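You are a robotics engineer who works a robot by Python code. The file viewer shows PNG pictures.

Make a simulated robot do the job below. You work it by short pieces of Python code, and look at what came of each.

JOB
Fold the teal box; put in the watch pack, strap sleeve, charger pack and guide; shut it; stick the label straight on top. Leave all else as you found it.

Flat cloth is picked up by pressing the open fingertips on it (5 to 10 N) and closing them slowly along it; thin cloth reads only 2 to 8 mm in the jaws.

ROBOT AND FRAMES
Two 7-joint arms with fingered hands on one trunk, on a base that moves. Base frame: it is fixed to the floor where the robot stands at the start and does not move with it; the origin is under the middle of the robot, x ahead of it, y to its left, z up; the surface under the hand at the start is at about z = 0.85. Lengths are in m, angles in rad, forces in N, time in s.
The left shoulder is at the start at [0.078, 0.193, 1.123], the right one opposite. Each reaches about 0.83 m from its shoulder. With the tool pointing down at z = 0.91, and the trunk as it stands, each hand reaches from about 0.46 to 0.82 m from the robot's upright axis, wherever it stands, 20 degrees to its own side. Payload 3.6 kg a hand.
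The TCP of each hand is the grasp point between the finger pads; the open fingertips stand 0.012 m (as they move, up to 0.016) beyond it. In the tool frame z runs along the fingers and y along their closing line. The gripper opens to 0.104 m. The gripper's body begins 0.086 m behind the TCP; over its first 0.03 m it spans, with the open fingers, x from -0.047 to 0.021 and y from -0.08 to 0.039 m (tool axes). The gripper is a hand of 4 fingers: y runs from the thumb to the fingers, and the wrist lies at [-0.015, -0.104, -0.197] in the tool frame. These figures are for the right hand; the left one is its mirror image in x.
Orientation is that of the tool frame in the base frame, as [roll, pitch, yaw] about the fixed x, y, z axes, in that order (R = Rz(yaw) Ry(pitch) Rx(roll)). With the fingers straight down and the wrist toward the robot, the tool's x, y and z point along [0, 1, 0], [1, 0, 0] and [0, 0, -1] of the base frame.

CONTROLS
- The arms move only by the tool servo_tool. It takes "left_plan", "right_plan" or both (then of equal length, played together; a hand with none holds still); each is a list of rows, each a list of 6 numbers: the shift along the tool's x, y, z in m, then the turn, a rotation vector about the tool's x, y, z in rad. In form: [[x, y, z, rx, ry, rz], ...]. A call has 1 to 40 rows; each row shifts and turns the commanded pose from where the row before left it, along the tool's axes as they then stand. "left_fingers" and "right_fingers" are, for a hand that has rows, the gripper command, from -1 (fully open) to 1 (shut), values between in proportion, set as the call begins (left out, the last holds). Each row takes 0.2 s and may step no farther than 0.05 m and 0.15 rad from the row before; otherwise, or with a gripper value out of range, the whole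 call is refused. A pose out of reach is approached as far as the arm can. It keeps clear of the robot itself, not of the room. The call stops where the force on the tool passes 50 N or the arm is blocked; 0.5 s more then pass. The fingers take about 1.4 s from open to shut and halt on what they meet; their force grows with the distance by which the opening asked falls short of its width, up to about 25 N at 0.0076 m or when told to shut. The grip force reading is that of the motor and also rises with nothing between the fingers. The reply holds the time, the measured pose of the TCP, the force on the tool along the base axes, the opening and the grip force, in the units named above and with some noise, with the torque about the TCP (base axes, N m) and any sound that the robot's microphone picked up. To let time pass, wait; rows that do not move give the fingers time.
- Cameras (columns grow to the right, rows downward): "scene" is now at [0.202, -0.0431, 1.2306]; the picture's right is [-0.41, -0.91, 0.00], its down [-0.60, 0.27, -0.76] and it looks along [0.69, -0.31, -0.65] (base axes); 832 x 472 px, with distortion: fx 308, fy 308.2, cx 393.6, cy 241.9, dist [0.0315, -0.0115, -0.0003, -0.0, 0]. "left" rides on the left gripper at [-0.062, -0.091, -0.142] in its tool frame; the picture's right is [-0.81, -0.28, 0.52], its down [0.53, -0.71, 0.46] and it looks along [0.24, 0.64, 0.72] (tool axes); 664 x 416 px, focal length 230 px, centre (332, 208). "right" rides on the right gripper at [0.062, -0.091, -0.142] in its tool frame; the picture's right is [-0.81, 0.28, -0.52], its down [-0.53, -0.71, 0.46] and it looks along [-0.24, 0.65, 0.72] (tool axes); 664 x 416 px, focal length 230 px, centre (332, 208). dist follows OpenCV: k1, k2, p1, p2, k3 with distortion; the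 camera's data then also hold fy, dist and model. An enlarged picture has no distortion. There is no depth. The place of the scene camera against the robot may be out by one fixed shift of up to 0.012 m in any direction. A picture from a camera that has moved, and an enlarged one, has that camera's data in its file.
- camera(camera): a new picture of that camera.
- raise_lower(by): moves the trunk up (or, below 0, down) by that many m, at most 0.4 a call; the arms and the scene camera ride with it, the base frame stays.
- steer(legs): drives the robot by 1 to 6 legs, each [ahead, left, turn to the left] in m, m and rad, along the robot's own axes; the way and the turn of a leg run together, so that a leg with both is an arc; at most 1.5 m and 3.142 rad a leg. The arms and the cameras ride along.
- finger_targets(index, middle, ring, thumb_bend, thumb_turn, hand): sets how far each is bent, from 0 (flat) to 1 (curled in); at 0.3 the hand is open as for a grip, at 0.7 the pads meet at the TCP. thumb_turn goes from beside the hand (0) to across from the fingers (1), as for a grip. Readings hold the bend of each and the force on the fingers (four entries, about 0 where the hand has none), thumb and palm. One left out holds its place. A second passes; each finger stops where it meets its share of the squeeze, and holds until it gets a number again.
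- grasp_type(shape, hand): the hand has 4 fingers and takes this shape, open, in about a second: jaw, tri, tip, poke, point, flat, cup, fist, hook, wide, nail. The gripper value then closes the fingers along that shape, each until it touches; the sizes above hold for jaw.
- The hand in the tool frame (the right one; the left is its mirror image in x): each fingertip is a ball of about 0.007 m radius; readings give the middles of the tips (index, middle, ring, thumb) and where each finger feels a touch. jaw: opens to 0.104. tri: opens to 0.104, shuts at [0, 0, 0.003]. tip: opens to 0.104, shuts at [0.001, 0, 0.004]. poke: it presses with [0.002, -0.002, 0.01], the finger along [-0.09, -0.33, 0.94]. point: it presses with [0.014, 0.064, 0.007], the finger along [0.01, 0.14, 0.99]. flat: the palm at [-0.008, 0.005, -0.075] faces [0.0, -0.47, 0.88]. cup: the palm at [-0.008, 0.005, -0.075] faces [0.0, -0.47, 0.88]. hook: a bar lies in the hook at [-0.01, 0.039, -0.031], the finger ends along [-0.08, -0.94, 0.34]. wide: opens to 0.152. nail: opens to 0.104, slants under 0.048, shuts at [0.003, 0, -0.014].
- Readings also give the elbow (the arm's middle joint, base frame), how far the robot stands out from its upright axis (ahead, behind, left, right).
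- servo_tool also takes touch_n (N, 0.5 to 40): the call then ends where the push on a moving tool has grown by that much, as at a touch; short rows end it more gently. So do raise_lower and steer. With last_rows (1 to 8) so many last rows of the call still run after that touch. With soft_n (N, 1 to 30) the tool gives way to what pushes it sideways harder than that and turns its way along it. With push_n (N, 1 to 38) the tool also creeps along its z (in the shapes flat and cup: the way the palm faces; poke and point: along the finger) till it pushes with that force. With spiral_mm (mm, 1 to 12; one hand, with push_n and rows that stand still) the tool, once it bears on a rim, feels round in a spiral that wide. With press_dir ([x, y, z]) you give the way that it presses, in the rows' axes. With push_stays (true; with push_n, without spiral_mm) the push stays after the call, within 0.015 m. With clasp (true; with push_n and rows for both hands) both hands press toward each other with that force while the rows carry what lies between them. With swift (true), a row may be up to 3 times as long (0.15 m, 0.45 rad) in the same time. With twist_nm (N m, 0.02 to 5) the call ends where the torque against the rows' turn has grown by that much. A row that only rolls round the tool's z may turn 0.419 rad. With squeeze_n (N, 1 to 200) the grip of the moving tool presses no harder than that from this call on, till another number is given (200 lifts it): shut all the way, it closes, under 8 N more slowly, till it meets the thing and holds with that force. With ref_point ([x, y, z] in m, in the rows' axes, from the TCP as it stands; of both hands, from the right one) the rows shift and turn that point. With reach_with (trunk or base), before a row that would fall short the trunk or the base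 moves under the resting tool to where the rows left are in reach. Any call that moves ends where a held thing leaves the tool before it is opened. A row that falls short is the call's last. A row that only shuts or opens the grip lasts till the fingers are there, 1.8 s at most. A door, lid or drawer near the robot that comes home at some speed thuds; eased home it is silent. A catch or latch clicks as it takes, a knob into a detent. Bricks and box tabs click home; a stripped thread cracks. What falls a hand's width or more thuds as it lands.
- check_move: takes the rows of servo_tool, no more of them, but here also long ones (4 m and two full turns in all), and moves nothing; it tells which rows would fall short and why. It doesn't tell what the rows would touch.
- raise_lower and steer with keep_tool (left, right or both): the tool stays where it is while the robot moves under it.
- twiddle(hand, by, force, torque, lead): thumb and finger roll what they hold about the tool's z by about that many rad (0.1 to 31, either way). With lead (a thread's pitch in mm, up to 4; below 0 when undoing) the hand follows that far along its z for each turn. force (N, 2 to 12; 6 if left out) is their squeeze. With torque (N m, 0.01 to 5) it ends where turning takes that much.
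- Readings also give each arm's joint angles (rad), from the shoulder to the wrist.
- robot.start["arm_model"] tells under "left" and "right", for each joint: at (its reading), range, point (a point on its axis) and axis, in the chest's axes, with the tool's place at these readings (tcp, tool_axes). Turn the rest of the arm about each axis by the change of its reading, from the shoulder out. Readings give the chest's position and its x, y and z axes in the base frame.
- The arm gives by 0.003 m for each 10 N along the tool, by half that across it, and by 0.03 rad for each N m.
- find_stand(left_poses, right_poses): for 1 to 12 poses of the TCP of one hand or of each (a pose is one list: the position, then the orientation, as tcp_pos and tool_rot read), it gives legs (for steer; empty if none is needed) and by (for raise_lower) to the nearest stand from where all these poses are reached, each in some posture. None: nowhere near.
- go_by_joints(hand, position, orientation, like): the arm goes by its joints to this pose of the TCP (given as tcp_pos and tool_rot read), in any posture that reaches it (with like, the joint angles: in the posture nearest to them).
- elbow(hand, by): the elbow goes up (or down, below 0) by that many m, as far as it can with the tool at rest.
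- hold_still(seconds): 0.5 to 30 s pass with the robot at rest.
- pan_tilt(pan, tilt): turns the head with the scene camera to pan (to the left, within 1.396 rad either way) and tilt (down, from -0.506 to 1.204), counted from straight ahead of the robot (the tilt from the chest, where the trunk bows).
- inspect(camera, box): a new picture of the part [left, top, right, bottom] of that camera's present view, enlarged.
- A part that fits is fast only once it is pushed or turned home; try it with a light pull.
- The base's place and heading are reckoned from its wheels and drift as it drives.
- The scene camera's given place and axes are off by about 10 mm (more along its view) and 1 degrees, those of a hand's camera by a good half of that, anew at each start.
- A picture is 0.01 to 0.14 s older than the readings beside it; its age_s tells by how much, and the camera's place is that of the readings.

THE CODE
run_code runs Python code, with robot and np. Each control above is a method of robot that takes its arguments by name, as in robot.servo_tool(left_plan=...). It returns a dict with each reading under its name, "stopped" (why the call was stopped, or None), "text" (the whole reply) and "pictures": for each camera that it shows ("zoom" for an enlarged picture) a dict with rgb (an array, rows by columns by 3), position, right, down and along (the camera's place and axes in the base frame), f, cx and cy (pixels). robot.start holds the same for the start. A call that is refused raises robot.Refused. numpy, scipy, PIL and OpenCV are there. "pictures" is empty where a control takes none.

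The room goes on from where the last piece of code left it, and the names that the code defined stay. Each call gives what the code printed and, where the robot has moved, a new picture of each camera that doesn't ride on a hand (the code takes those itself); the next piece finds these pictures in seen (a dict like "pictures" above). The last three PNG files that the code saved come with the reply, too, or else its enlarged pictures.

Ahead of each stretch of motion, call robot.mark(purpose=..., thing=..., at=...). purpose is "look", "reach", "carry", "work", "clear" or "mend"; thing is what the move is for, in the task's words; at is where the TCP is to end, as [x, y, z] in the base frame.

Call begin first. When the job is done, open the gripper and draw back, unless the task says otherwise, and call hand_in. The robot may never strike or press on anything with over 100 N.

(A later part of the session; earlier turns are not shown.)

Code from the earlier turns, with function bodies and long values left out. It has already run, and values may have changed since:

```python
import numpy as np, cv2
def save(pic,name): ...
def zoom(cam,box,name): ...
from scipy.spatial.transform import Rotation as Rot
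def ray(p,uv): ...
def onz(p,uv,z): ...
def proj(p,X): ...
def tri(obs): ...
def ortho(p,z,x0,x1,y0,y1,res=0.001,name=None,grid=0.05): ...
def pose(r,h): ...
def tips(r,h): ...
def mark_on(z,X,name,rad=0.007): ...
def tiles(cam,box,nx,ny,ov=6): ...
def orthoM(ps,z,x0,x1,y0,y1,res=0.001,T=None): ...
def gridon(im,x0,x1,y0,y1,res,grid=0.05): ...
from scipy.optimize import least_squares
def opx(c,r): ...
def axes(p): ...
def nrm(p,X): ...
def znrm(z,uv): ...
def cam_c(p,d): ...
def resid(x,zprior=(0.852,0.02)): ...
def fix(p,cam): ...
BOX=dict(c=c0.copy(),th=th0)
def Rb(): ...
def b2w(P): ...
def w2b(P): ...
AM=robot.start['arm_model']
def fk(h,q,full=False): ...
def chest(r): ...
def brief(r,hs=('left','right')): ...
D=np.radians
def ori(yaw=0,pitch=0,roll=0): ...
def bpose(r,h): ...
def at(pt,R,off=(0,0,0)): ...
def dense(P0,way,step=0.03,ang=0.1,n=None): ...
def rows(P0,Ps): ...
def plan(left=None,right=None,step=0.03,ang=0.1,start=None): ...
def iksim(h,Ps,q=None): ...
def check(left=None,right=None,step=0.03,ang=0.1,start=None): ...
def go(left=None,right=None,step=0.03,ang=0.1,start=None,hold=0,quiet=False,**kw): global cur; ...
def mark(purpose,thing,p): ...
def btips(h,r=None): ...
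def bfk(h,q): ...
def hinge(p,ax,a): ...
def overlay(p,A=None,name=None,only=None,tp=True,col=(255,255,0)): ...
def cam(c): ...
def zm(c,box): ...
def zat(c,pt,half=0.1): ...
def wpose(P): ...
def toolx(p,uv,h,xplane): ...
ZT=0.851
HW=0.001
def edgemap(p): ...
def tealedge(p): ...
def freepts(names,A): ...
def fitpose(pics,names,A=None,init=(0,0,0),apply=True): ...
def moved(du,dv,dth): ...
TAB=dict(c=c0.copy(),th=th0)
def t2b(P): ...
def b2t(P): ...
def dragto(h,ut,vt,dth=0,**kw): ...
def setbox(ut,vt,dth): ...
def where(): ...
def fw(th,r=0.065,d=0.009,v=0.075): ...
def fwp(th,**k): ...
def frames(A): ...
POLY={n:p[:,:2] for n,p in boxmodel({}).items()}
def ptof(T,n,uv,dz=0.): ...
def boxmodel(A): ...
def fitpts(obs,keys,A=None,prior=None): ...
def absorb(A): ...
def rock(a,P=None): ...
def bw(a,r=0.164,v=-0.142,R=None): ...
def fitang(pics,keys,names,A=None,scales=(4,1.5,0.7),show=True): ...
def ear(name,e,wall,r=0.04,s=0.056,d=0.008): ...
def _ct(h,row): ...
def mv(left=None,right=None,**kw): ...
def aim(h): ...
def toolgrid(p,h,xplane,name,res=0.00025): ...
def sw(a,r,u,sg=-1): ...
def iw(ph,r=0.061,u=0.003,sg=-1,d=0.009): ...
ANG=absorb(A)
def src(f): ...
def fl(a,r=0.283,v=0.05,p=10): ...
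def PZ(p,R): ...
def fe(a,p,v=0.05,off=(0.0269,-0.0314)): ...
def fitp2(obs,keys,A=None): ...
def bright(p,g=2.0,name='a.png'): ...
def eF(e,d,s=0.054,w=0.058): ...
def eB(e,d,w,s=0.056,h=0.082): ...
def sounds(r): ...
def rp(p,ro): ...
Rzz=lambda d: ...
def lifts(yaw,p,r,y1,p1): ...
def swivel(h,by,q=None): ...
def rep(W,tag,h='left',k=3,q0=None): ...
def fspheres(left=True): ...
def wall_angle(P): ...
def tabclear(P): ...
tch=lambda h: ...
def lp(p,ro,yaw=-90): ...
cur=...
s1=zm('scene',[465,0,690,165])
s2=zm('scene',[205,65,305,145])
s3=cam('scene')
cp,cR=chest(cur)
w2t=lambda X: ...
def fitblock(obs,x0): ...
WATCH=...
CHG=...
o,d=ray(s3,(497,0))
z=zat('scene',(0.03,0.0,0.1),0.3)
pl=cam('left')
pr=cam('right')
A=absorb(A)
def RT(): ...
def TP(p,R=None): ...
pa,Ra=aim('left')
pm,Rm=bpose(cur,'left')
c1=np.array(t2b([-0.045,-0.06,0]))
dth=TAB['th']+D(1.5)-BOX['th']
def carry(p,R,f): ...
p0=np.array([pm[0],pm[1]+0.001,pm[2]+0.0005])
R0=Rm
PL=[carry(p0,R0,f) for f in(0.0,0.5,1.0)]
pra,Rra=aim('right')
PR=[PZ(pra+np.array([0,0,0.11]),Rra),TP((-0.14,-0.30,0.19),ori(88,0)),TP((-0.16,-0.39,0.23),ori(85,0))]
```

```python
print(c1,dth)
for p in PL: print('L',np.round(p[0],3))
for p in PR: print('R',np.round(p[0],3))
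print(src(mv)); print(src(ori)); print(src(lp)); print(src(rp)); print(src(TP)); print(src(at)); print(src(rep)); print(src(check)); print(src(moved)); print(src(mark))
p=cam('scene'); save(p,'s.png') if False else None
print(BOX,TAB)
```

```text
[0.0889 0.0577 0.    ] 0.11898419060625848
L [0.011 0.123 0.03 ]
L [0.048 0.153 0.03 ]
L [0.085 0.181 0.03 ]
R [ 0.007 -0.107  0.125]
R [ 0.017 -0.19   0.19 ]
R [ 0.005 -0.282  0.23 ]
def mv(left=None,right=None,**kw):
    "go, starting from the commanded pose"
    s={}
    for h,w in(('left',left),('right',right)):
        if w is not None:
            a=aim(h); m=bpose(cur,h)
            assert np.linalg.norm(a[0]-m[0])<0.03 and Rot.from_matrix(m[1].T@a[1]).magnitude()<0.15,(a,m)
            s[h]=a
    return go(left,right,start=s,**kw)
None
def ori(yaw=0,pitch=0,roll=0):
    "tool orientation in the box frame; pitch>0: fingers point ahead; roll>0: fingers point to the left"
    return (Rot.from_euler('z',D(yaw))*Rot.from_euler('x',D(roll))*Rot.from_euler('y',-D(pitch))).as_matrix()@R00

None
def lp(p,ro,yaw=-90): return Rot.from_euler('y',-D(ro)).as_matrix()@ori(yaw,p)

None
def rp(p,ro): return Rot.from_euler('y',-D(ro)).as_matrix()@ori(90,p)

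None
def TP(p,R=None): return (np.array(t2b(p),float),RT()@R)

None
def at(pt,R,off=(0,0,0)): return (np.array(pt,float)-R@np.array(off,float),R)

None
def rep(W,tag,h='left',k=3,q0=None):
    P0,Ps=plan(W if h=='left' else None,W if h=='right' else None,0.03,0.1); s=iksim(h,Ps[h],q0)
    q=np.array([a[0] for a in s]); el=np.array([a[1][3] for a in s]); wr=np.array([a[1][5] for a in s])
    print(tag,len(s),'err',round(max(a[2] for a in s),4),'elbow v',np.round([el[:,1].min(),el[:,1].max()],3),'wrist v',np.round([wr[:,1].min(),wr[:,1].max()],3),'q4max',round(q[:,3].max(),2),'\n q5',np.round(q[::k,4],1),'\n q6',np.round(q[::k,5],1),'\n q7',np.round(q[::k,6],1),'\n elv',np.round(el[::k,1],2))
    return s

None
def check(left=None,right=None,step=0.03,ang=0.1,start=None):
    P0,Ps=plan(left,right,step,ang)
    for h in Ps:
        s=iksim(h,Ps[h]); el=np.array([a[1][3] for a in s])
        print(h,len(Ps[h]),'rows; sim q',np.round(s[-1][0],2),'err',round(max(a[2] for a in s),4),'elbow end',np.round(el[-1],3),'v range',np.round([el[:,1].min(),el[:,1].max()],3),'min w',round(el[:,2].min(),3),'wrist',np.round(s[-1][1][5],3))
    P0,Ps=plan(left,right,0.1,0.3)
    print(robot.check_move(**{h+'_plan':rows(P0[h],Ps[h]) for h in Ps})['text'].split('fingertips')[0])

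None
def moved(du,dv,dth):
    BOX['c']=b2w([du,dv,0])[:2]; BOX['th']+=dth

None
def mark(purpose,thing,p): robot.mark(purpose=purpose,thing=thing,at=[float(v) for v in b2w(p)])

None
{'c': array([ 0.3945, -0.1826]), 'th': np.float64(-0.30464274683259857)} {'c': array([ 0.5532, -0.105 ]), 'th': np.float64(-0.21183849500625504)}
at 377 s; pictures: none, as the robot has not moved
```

```python
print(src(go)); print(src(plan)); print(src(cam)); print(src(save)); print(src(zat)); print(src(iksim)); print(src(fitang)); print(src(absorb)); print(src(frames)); print(POLY.keys())
from PIL import Image
p=cam('scene'); Image.fromarray(p['rgb']).resize((1664,944)).save('s.png')
p=cam('left'); Image.fromarray(p['rgb']).resize((1328,832)).save('l.png')
```

```text
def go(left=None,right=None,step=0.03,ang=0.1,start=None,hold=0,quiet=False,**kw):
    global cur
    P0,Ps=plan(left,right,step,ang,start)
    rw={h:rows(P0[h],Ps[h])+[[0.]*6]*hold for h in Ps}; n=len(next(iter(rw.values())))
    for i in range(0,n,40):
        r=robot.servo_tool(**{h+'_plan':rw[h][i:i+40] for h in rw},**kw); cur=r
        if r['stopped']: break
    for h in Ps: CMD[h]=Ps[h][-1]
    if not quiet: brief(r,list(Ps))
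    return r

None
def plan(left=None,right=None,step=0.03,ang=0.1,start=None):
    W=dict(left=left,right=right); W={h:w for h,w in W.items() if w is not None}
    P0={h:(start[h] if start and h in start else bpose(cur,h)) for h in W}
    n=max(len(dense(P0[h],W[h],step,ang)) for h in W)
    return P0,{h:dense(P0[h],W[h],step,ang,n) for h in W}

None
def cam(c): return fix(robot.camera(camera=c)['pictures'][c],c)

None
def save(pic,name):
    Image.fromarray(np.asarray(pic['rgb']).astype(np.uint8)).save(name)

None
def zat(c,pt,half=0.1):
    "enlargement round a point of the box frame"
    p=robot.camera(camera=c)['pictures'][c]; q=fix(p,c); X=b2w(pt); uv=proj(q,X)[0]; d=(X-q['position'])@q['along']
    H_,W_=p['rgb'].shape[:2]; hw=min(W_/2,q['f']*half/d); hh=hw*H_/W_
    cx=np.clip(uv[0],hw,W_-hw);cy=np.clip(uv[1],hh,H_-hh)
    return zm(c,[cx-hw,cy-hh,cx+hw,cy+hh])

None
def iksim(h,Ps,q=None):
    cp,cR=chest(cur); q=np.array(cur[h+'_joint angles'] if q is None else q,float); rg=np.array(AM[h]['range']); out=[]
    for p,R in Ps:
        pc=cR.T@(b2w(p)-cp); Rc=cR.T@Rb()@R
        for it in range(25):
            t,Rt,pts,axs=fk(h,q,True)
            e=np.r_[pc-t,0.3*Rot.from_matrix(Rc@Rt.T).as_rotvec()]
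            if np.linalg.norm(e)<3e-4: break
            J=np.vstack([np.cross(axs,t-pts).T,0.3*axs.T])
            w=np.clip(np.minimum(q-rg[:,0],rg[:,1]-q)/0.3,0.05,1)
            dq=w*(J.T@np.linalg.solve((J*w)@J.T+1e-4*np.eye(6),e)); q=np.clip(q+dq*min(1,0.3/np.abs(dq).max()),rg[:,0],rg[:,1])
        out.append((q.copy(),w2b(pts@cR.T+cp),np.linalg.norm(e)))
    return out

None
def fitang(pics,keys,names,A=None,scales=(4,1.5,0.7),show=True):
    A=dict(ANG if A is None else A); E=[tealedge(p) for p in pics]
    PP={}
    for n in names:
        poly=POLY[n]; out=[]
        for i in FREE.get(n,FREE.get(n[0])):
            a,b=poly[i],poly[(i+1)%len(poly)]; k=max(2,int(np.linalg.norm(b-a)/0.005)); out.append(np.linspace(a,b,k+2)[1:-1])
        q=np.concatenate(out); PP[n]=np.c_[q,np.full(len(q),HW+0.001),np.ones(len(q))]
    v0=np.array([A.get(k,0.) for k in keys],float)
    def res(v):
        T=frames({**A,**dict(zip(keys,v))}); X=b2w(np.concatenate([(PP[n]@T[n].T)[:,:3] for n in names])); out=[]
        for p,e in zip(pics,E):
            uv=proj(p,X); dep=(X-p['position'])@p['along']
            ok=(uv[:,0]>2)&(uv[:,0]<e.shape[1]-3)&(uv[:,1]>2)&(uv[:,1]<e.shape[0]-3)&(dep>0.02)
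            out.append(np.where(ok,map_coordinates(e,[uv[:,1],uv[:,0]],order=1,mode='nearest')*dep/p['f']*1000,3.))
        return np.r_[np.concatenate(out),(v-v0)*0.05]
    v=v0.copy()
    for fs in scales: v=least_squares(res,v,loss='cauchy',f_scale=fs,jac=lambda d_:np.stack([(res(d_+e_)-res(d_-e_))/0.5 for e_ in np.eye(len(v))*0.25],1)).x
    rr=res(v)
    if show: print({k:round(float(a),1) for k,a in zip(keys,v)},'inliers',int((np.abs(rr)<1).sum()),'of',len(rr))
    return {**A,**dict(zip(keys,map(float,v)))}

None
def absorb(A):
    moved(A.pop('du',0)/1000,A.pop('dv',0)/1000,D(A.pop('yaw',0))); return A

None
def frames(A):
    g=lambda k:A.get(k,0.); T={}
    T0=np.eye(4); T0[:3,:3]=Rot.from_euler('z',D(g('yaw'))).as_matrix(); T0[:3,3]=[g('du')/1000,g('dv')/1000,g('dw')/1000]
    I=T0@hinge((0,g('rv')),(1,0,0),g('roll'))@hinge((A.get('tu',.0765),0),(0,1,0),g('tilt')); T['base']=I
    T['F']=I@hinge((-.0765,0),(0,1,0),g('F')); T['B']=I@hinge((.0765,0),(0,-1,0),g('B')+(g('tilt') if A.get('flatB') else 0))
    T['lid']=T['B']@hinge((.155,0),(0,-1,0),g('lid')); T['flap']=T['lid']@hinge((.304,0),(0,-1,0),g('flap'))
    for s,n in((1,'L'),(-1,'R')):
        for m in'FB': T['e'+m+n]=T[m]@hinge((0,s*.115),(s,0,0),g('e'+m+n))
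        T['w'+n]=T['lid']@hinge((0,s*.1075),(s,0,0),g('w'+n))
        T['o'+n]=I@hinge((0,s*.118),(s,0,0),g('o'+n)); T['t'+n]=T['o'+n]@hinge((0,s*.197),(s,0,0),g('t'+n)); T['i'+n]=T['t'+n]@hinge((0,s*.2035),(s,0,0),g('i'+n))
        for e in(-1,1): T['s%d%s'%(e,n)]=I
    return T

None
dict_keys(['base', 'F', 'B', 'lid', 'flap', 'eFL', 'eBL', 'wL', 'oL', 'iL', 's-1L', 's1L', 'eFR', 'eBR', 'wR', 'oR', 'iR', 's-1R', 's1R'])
at 377 s; pictures: s.png, l.png
```

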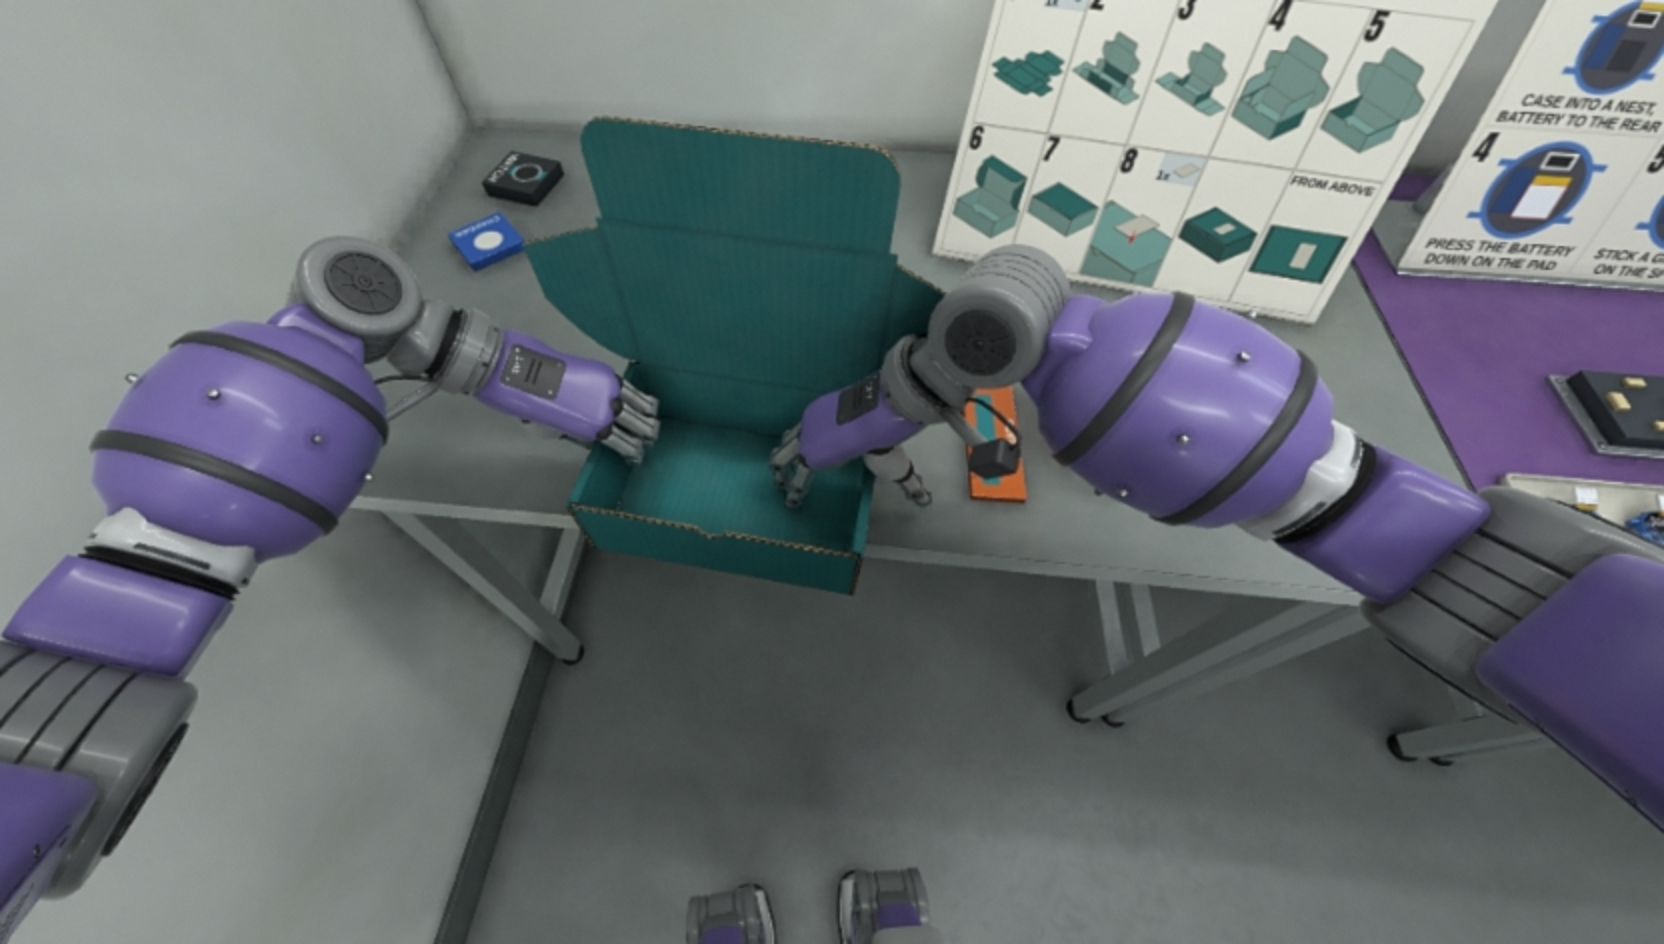

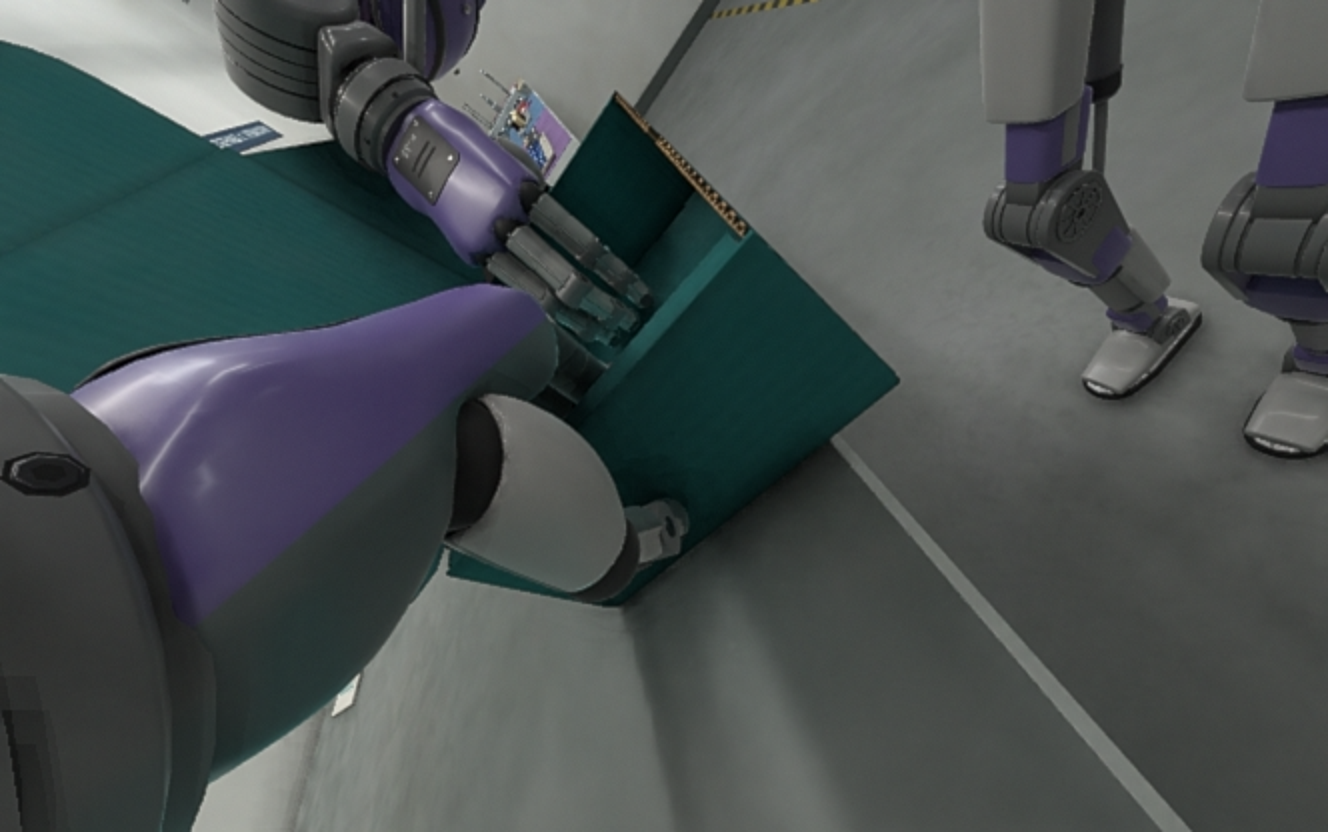

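```python
P0,Ps=plan(PL,PR,0.03,0.1,{h:aim(h) for h in('left','right')})
for a,b in zip(Ps['left'],Ps['right']): print(np.round(a[0],3),np.round(b[0],3))
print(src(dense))
```

```text
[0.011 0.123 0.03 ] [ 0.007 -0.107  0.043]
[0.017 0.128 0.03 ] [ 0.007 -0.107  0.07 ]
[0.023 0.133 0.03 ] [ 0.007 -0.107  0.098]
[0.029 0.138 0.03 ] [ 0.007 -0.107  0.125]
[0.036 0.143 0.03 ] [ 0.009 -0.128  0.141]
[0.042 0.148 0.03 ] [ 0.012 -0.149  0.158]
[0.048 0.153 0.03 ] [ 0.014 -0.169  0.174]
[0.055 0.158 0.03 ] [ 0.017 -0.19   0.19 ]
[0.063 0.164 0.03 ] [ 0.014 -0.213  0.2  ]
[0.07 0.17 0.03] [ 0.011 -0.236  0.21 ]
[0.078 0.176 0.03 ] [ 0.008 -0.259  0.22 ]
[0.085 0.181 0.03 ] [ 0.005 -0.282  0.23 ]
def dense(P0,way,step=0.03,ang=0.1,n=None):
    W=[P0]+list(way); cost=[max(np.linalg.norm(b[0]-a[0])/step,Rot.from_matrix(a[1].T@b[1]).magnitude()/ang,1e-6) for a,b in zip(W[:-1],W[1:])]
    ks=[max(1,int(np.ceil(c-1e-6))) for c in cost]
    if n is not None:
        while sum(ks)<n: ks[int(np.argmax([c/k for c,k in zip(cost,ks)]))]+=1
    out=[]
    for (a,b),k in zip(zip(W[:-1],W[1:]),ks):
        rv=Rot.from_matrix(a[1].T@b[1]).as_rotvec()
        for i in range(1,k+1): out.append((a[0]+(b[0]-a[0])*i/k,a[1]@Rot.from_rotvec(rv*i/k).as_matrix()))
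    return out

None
at 377 s; pictures: scene
```

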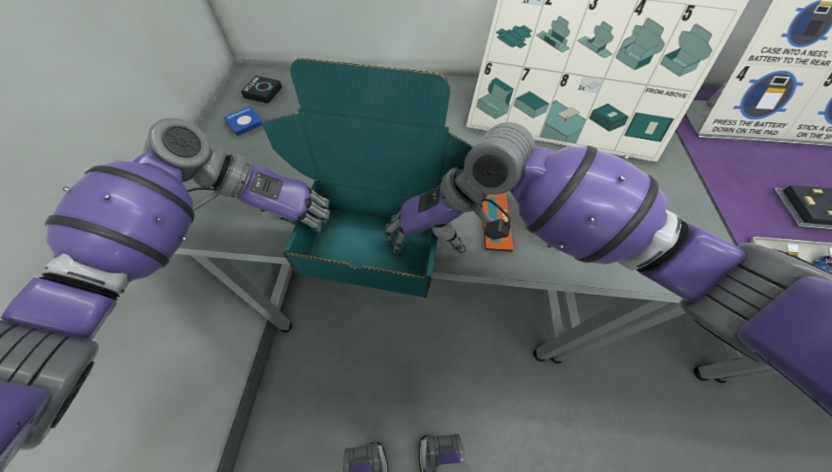

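```python
mark('carry','teal box',PL[-1][0]); r=mv(left=PL,right=PR); print(sounds(r))
moved(c1[0],c1[1],dth)
z=zat('scene',(0.03,0,0.1),0.3);pl=cam('left');pr=cam('right');A=dict(ANG);A.update(du=0,dv=0,yaw=0);A=fitang([z,pl,pr],['du','dv','yaw','B','lid'],['F','flap','wR','wL'],A)
overlay(z,A,'o.png'); save(pr,'r.png')
```

```text
left tcp(b) [0.0855 0.1815 0.0309] F(b) [-3.1 -1.5  4.1] gap 0.0135 ff [9.8, 8.7, 2.5, 0.1, 19.9, 0.1] elbow(b) [-0.233  0.221  0.253] q [1.08, 0.414, -0.534, 0.817, 1.45, -1.436, -1.866]
right tcp(b) [ 0.0086 -0.2733  0.2369] F(b) [ 0.1  0.3 -0.2] gap 0.1034 ff [0.0, 0.0, 0.0, 0.0, 0.0, 0.0] elbow(b) [-0.149 -0.583  0.345] q [0.695, 1.241, -0.253, 2.161, 1.775, -1.395, -0.562]
[]
None
{'du': 21.6, 'dv': 11.0, 'yaw': 12.9, 'B': 133.1, 'lid': -56.1} inliers 55 of 527
at 380 s; pictures: scene, o.png, r.png
```

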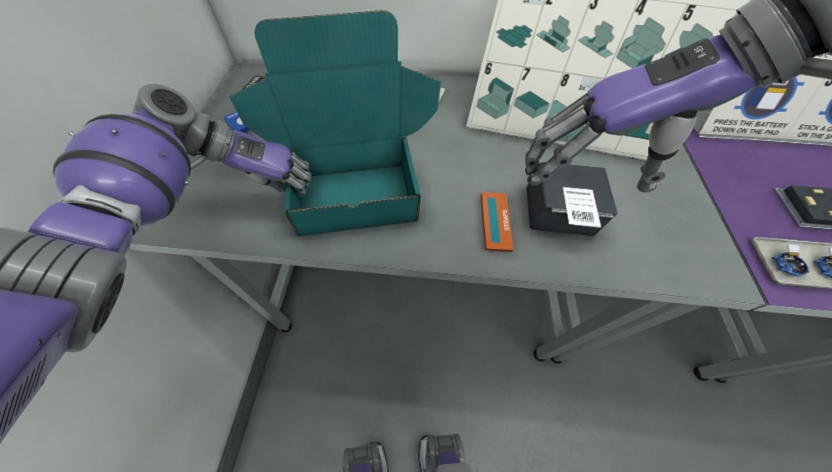

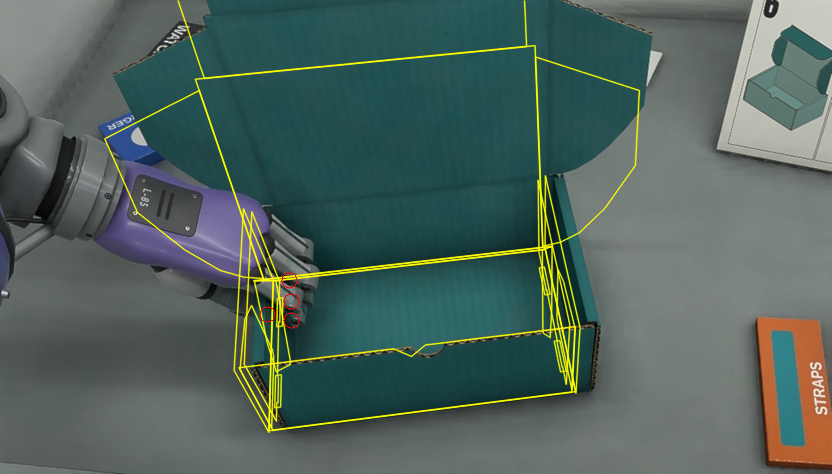

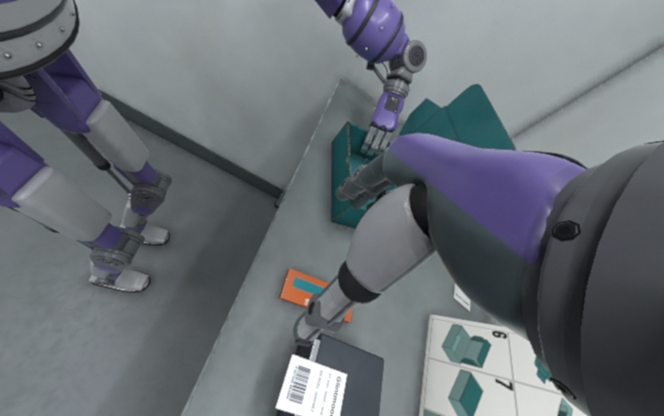

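```python
best=[]
for yw in (8,12,16):
  for du,dv in((15,0),(25,-5),(10,5)):
    A=dict(ANG);A.update(du=du,dv=dv,yaw=yw);A=fitang([z,pl,pr],['du','dv','yaw'],['F','flap','wR','wL'],A); best.append(A)
```

```text
{'du': 23.8, 'dv': -1.3, 'yaw': 12.8} inliers 125 of 525
{'du': 23.8, 'dv': -1.3, 'yaw': 12.8} inliers 125 of 525
{'du': 23.8, 'dv': -1.3, 'yaw': 12.8} inliers 125 of 525
{'du': 23.8, 'dv': -1.3, 'yaw': 12.8} inliers 125 of 525
{'du': 23.8, 'dv': -1.4, 'yaw': 12.8} inliers 125 of 525
{'du': 23.8, 'dv': -1.3, 'yaw': 12.8} inliers 125 of 525
{'du': 23.8, 'dv': -1.3, 'yaw': 12.8} inliers 125 of 525
{'du': 23.8, 'dv': -1.4, 'yaw': 12.8} inliers 125 of 525
{'du': 23.8, 'dv': -1.3, 'yaw': 12.8} inliers 125 of 525
at 380 s; pictures: none, as the robot has not moved
```

```python
A=fitang([z,pl,pr],['du','dv','yaw','B','lid','flap','wR','wL'],['F','flap','wR','wL'],best[0])
overlay(z,A,'o.png'); overlay(pl,A,'ol.png')
A=absorb(A);ANG.update(A); print(where()); print(btips('left'), tch('left')); print(ANG)
```

```text
{'du': 24.4, 'dv': -1.8, 'yaw': 12.9, 'B': 88.1, 'lid': 0.8, 'flap': 10.9, 'wR': 11.7, 'wL': 3.0} inliers 160 of 530
box in table frame [-0.0206 -0.0611] 14.39
None
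[[0.0053 0.1074 0.0293]
 [0.0216 0.1068 0.0324]
 [0.0366 0.1063 0.0407]
 [0.0124 0.1255 0.031 ]] [[-0.0056, 0.0149, 0.003], [0.0098, 0.0122, 0.0034], [0.0268, 0.0093, -0.0029], [-0.0026, 0.0049, 0.0011]]
{'F': 90.5, 'eFR': 90, 'eFL': 90, 'B': 88.11835638992756, 'lid': 0.8225275635811559, 'wR': 11.674444106630334, 'flap': 10.904542586415596, 'wL': 3.0107244433942655, 'eBL': 90, 'eBR': 96, 'oR': 90, 'tR': 90, 'iR': 90, 'oL': 90, 'tL': 90, 'iL': 90}
at 380 s; pictures: o.png, ol.png
```

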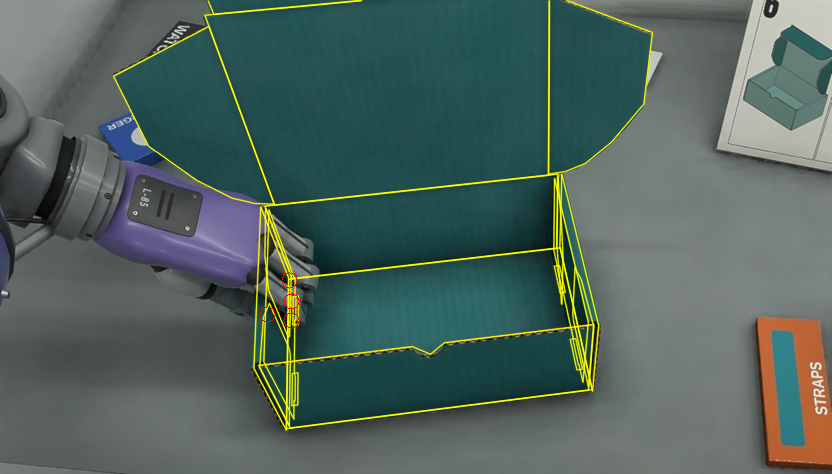

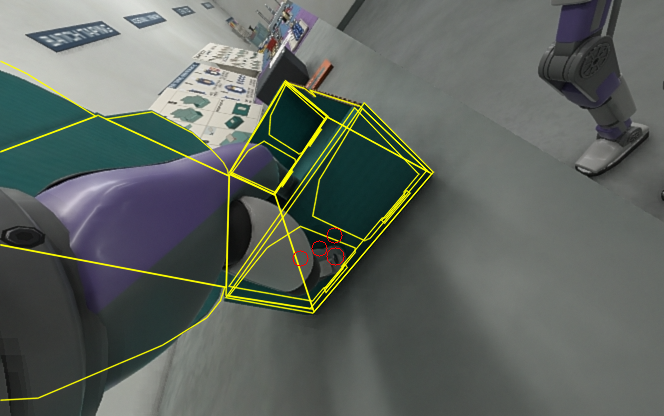

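```python
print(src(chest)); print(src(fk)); print(cur['text']); print(robot.start['text'][:1500])
print([k for k in cur.keys()])
Rh=bpose(cur,'left')[1]; print(np.round(Rh,2), np.round(bpose(cur,'left')[0],3))
print(AM['left']['range'])
```

```text
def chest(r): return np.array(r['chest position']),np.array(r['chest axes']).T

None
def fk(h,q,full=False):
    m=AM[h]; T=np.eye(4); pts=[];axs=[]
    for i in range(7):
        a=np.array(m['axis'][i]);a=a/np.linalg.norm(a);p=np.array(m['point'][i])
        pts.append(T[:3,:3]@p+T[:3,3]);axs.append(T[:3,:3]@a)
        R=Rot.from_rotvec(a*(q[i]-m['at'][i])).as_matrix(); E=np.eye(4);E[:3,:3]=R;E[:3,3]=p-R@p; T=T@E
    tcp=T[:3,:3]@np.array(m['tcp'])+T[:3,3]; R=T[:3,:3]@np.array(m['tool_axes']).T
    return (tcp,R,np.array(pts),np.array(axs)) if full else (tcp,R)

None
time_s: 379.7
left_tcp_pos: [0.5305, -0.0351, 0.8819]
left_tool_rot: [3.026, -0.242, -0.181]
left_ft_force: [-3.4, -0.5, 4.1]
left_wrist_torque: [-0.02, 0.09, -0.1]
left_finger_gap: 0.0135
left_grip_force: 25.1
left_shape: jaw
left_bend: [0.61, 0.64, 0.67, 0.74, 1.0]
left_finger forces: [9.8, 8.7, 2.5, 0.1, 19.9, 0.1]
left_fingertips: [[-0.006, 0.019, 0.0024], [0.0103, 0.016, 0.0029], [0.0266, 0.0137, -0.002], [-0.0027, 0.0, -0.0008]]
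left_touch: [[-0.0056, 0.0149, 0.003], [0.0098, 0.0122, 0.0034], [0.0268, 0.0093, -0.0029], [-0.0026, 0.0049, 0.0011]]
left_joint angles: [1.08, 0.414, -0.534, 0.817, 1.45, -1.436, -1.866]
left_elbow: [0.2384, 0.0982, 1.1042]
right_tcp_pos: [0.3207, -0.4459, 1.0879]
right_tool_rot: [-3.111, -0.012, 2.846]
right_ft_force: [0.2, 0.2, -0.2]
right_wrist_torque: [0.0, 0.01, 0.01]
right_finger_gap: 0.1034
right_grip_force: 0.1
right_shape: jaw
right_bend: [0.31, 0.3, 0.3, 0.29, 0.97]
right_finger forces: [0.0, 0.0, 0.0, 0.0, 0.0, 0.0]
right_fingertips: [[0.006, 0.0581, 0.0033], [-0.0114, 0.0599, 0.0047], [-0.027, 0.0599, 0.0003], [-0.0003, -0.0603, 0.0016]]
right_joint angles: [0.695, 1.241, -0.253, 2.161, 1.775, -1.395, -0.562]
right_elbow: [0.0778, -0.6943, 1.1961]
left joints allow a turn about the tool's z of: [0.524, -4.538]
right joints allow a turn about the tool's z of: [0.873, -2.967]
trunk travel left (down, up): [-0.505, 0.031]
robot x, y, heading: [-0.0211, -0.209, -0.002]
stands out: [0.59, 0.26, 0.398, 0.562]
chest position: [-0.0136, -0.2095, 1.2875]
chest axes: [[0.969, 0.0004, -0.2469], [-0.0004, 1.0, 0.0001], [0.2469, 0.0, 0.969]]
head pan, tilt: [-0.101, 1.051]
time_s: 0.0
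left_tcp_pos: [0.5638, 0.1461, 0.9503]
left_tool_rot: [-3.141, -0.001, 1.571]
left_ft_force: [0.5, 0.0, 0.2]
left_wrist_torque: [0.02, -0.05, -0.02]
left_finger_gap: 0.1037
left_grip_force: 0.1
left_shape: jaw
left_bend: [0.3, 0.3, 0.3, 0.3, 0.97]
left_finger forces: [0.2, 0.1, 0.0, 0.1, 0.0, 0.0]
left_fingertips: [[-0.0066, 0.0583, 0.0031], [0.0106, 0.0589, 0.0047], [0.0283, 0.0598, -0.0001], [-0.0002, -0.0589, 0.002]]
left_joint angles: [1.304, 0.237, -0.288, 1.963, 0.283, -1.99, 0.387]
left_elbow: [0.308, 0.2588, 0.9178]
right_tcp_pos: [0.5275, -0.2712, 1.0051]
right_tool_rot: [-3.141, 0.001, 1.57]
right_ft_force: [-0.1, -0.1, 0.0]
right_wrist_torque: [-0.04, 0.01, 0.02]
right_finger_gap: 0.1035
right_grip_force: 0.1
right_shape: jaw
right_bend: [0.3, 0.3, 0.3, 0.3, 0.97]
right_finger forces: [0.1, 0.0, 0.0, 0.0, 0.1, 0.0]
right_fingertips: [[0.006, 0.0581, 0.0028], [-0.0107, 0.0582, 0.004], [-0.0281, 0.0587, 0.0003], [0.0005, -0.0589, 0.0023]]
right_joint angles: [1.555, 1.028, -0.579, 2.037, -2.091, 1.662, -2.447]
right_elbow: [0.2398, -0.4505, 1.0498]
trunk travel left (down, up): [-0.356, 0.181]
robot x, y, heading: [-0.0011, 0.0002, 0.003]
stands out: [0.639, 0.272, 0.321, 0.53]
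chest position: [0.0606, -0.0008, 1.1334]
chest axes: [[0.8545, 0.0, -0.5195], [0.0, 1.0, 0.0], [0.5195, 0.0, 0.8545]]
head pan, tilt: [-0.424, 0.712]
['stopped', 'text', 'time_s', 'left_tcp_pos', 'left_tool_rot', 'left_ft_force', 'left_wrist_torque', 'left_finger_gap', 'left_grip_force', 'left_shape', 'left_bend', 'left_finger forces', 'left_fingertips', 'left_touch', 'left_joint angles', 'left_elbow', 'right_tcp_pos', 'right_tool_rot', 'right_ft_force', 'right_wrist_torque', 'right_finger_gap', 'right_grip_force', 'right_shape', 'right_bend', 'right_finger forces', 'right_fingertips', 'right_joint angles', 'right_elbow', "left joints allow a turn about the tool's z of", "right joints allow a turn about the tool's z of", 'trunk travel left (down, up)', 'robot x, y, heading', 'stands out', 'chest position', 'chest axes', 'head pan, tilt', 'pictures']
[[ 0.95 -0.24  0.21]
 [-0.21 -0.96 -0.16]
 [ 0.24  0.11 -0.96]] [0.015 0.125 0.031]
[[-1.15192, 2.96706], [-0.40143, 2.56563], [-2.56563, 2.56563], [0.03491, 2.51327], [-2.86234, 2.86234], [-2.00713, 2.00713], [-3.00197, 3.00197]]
at 380 s; pictures: none, as the robot has not moved
```

```python
def t2w(p):
    p=np.array(p,float); c,s=np.cos(TAB['th']),np.sin(TAB['th']); return np.array([TAB['c'][0]+c*p[0]-s*p[1],TAB['c'][1]+s*p[0]+c*p[1],ZT+(p[2] if len(p)>2 else 0)])
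def stand(tu,tv,hd,t):
    "fake readings for a stand given in the table frame"
    B=t2w((tu,tv,0)); th=TAB['th']+D(hd); k=t/0.15
    Rz=Rot.from_euler('z',th).as_matrix(); cp=np.array([B[0],B[1],0])+Rz@np.array([0.0617+(0.0075-0.0617)*k,0,1.1334+0.1541*k])
    cR=Rz@Rot.from_euler('y',D(31.3+(14.3-31.3)*k)).as_matrix()
    return {'chest position':cp,'chest axes':cR.T,'left_joint angles':cur['left_joint angles'],'right_joint angles':cur['right_joint angles']}
def ik2(h,Ps,q,S):
    global cur
    old=cur; cur=S
    try: return iksim(h,Ps,q)
    finally: cur=old
def lidpts(A=None,names=('lid','flap','wL','wR')):
    T=frames(ANG if A is None else A); out=[]
    for n in names:
        poly=POLY[n]
        for i in range(len(poly)):
            a,b=poly[i],poly[(i+1)%len(poly)]; q=np.linspace(a,b,max(2,int(np.linalg.norm(b-a)/0.01)))
            out.append((np.c_[q,np.full(len(q),HW+0.001),np.ones(len(q))]@T[n].T)[:,:3])
    return np.concatenate(out)
def segd(X,a,b):
    t=np.clip((X-a)@(b-a)/((b-a)@(b-a)),0,1); return np.linalg.norm(X-a-t[:,None]*(b-a),axis=1).min()
def clear(s,Ps,X):
    "least distance of upper arm, forearm and hand axis from the points X"
    return np.array([[segd(X,a[1][0],a[1][3]),segd(X,a[1][3],a[1][5]),segd(X,a[1][5],P[0]-0.08*P[1][:,2])] for a,P in zip(s,Ps)])
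def sim(h,W,S,q0,X=None,tag='',P0=None):
    Ps=dense(W[0] if P0 is None else P0,W,0.03,0.1); s=ik2(h,[Ps[0]]*3+Ps,q0,S)[3:]
    el=np.array([b2t(a[1][3]) for a in s]); wr=np.array([b2t(a[1][5]) for a in s]); q=np.array([a[0] for a in s])
    c=clear(s,Ps,lidpts() if X is None else X)
    print(tag,'err',round(max(a[2] for a in s),4),'elbow tv',np.round([el[:,1].min(),el[:,1].max()],3),'minw',round(el[:,2].min(),3),'wrist tv max',round(wr[:,1].max(),3),'q4',np.round([q[:,3].min(),q[:,3].max()],2),'q6',np.round([q[:,5].min(),q[:,5].max()],2),'clear',np.round(c.min(0),3),'\n   qend',np.round(q[-1],2),'elbow',np.round(el[-1],3))
    return s
print(w2t([-0.0211,-0.209,0.851]))
qn=[1.304,0.237,-0.288,1.963,0.283,-1.5,0.0]
Ww=[TP((-0.06,0.22,0.2),ori(-12,0,10)),TP((0.2,0.25,0.13),ori(-12,0,10)),TP((0.3136,0.2478,0.08),ori(-12,0,10)),TP((0.3136,0.2478,0.01),ori(-12,0,10))]
for st in[(-0.375,-0.14,4,0.03),(-0.375,-0.10,4,0.03),(-0.35,-0.10,4,0.08),(-0.33,-0.10,4,0.15),(-0.35,-0.05,0,0.08),(-0.35,-0.14,12,0.08)]:
    S=stand(*st); s=sim('left',Ww[1:],S,qn,tag=str(st))
    s=sim('left',[PZ((0,0.055,0.12),ori(0,0)),PZ((0,0.055,0.012),ori(0,0))],S,qn,tag='   place')
```

```text
[-0.5396 -0.2224  0.    ]
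(-0.375, -0.14, 4, 0.03) err 0.0001 elbow tv [0.187 0.239] minw 0.138 wrist tv max 0.253 q4 [0.86 1.61] q6 [-1.7  -1.16] clear [0.097 0.075 0.19 ] 
   qend [ 1.46  0.39 -0.19  0.86  0.5  -1.16 -0.46] elbow [-0.072  0.187  0.164]
   place err 0.0666 elbow tv [0.265 0.269] minw 0.18 wrist tv max -0.02 q4 [2.51 2.51] q6 [-2.01 -1.92] clear [0.176 0.114 0.079] 
   qend [ 1.52  0.78 -1.52  2.51  0.45 -1.92  1.79] elbow [-0.126  0.269  0.18 ]
(-0.375, -0.1, 4, 0.03) err 0.0002 elbow tv [0.213 0.262] minw 0.13 wrist tv max 0.253 q4 [0.97 1.69] q6 [-1.74 -1.2 ] clear [0.115 0.096 0.19 ] 
   qend [ 1.41  0.34 -0.22  0.97  0.45 -1.2  -0.36] elbow [-0.074  0.213  0.149]
   place err 0.0908 elbow tv [-0.036 -0.001] minw 0.007 wrist tv max -0.023 q4 [2.51 2.51] q6 [-2.01 -1.8 ] clear [0.289 0.153 0.079] 
   qend [ 0.29 -0.27 -0.52  2.51 -0.68 -1.8   0.18] elbow [-0.346 -0.001  0.007]
(-0.35, -0.1, 4, 0.08) err 0.0 elbow tv [0.209 0.261] minw 0.155 wrist tv max 0.253 q4 [0.93 1.72] q6 [-1.63 -1.09] clear [0.119 0.093 0.19 ] 
   qend [ 1.24  0.33 -0.21  0.93  0.45 -1.09 -0.39] elbow [-0.078  0.209  0.182]
   place err 0.0423 elbow tv [-0.035  0.029] minw 0.058 wrist tv max -0.019 q4 [2.47 2.51] q6 [-2.   -1.61] clear [0.329 0.157 0.079] 
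   qend [ 0.06 -0.15 -0.5   2.47 -0.6  -1.61  0.32] elbow [-0.382  0.029  0.059]
(-0.33, -0.1, 4, 0.15) err 0.0003 elbow tv [0.191 0.256] minw 0.207 wrist tv max 0.253 q4 [0.59 1.64] q6 [-1.42 -0.81] clear [0.121 0.094 0.19 ] 
   qend [ 1.14  0.28 -0.23  0.59  0.49 -0.81 -0.5 ] elbow [-0.07   0.191  0.264]
   place err 0.0036 elbow tv [0.131 0.192] minw 0.121 wrist tv max -0.019 q4 [2.27 2.51] q6 [-1.98 -1.61] clear [0.301 0.172 0.079] 
   qend [ 0.19  0.39 -0.82  2.27 -0.35 -1.61  1.01] elbow [-0.322  0.192  0.134]
(-0.35, -0.05, 0, 0.08) err 0.0 elbow tv [0.245 0.292] minw 0.142 wrist tv max 0.253 q4 [1.13 1.85] q6 [-1.69 -1.16] clear [0.144 0.118 0.19 ] 
   qend [ 1.13  0.35 -0.2   1.13  0.38 -1.16 -0.25] elbow [-0.078  0.245  0.159]
   place err 0.0152 elbow tv [0.005 0.08 ] minw 0.057 wrist tv max -0.019 q4 [2.41 2.51] q6 [-2.   -1.66] clear [0.321 0.169 0.079] 
   qend [ 0.1  -0.14 -0.64  2.41 -0.72 -1.66  0.49] elbow [-0.364  0.08   0.057]
(-0.35, -0.14, 12, 0.08) err 0.0002 elbow tv [0.167 0.233] minw 0.176 wrist tv max 0.253 q4 [0.43 1.52] q6 [-1.54 -0.88] clear [0.1   0.072 0.19 ] 
   qend [ 1.5   0.19 -0.29  0.43  0.54 -0.88 -0.6 ] elbow [-0.067  0.167  0.247]
   place err 0.0322 elbow tv [-0.064 -0.028] minw 0.059 wrist tv max -0.019 q4 [2.44 2.51] q6 [-2.01 -1.57] clear [0.339 0.158 0.079] 
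   qend [ 0.09 -0.21 -0.43  2.44 -0.49 -1.57  0.14] elbow [-0.387 -0.028  0.06 ]
at 380 s; pictures: none, as the robot has not moved
```

```python
zg=zat('right',t2b((0.35,-0.187,0)),0.15); save(zg,'g.png')
zs=zat('scene',t2b((-0.04,-0.42,0.02)),0.17); save(zs,'s.png')
zr=zat('right',t2b((-0.04,-0.42,0.02)),0.2); save(zr,'r.png')
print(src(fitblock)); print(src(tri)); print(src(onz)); print(WATCH,CHG)
```

```text
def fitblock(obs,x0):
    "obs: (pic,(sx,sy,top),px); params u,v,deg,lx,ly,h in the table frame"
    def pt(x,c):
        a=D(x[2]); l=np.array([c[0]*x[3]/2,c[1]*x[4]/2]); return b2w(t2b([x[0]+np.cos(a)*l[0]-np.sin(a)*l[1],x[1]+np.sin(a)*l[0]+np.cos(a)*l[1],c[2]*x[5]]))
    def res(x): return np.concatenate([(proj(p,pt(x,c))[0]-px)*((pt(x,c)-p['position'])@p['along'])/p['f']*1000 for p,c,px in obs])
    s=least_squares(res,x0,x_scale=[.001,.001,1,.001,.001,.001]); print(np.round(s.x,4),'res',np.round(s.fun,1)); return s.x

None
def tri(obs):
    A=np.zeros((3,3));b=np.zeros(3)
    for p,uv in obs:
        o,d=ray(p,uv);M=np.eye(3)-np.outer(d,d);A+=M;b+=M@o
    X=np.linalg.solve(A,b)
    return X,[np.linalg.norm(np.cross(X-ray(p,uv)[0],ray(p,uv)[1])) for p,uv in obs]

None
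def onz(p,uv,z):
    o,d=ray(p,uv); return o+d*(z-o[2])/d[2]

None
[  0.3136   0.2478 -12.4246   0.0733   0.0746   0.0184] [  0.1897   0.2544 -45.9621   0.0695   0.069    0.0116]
at 380 s; pictures: g.png, s.png, r.png
```

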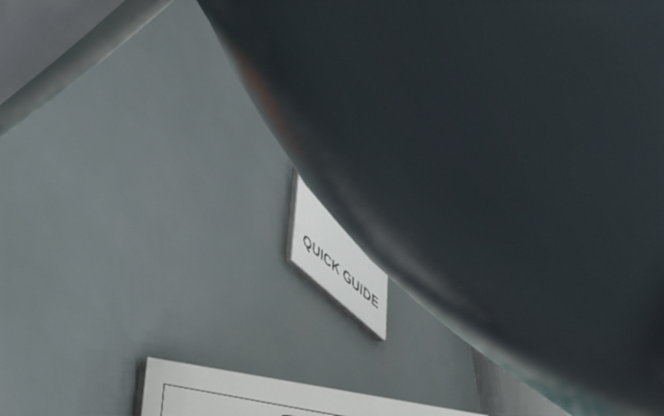

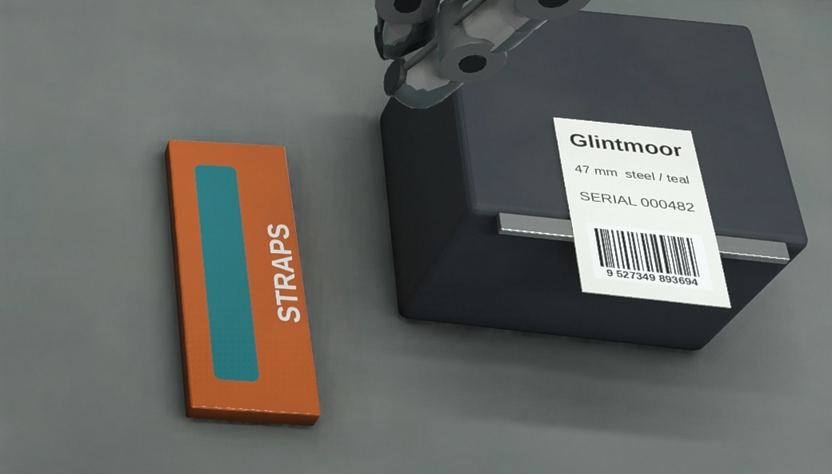

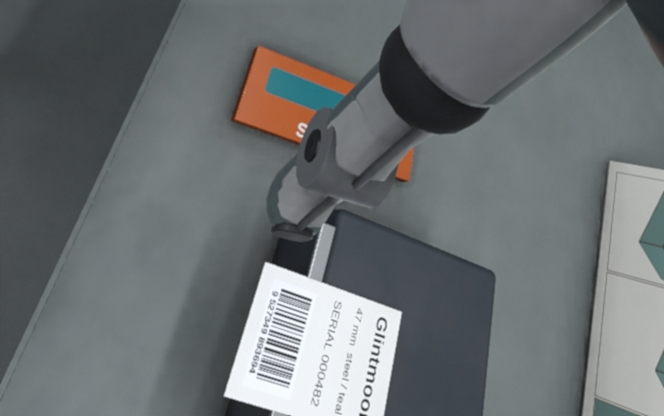

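```python
SLV=fitblock([(zs,(1,1,1),(169,141)),(zs,(1,-1,1),(285,146)),(zs,(-1,-1,1),(320,415)),(zs,(-1,1,1),(190,407)),(zs,(-1,1,0),(187,416)),(zs,(-1,-1,0),(317,425)),(zr,(-1,1,1),(258,46)),(zr,(-1,-1,1),(233,120))],[-0.045,-0.345,0,0.14,0.05,0.008])
LB={}
for n,a,b in(('BL',(582,292),(266,262)),('TL',(553,117),(402,311)),('BR',(731,307),(224,396))):
    X,e=tri([(zs,a),(zr,b)]); LB[n]=w2t(X); print(n,np.round(w2t(X),4),np.round(e,4))
for n,a in(('TR',(691,131)),('bar L',(499,214)),('bar R',(789,246)),('barL front',(497,231)),('disp FL top',(470,210)),('disp FR top',(806,240)),('disp BR top',(748,26))):
    print(n,np.round(w2t(onz(zs,a,ZT+LB['TL'][2])),4))
print('disp bottom',[np.round(w2t(onz(zs,a,ZT)),4) for a in((400,316),(700,350),(380,118))])
print('guide',[np.round(w2t(onz(zg,a,ZT+0.005)),4) for a in((290,260),(386,340),(297,175),(388,270))])
print('sign',[np.round(w2t(onz(zg,a,ZT+0.004)),4) for a in((147,357),)])
ZS0,ZR0=zs,zr
```

```text
[-0.053  -0.3494  1.3192  0.1342  0.0498  0.0085] res [-0.1 -0.3  0.   0.3  0.3  0.4  0.2  0.2 -0.7  0.8 -1.2  0.6  0.5  0.7  0.7  1. ]
BL [-0.1013 -0.4454  0.0773] [0.0003 0.0003]
TL [-0.0228 -0.4479  0.0792] [0. 0.]
BR [-0.1036 -0.4947  0.0783] [0.0001 0.0001]
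TR [-0.0249 -0.4976  0.0792]
bar L [-0.0712 -0.4209  0.0792]
bar R [-0.0757 -0.5204  0.0792]
barL front [-0.079  -0.419   0.0792]
disp FL top [-0.0703 -0.4108  0.0792]
disp FR top [-0.0724 -0.527   0.0792]
disp BR top [ 0.0318 -0.5311  0.0792]
disp bottom [array([-0.0636, -0.4153,  0.    ]), array([-0.0685, -0.5328,  0.    ]), array([ 0.0428, -0.419 ,  0.    ])]
guide [array([ 0.3079, -0.2248,  0.005 ]), array([ 0.3667, -0.2386,  0.005 ]), array([ 0.3185, -0.1834,  0.005 ]), array([ 0.3751, -0.2058,  0.005 ])]
sign [array([ 0.2203, -0.2917,  0.004 ])]
at 380 s; pictures: none, as the robot has not moved
```

```python
import cv2
def drawpts(p,Ls,name,sc=2):
    im=np.ascontiguousarray(cv2.resize(np.asarray(p['rgb']).astype(np.uint8),None,fx=sc,fy=sc,interpolation=cv2.INTER_CUBIC))
    for X,col in Ls:
        X=np.array(X); ok=(X-p['position'])@p['along']>0.02; uv=proj(p,X[ok])*sc+(sc-1)/2
        if len(uv)>1: cv2.polylines(im,[uv.astype(np.int32)],False,col,1)
    Image.fromarray(im).save(name)
bx,by,_=cur['robot x, y, heading']; Ls=[]
for x,col in((0.0,(255,0,0)),(0.1,(0,255,0)),(0.15,(255,255,0)),(0.2,(0,255,255))):
    Ls.append(([[bx+x,by,z_] for z_ in np.linspace(0,1.2,25)],col))
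for z_ in(0.8,0.85,0.5): Ls.append(([[bx+x,by,z_] for x in np.linspace(0,0.2,5)],(255,0,255)))
pr=cam('right'); pl=cam('left'); drawpts(pr,Ls,'r.png'); drawpts(pl,Ls,'l.png'); print(pr['position']-[bx,by,0],pl['position']-[bx,by,0])
```

```text
[ 0.2591 -0.3034  1.231 ] [0.481  0.2877 0.992 ]
at 380 s; pictures: r.png, l.png
```

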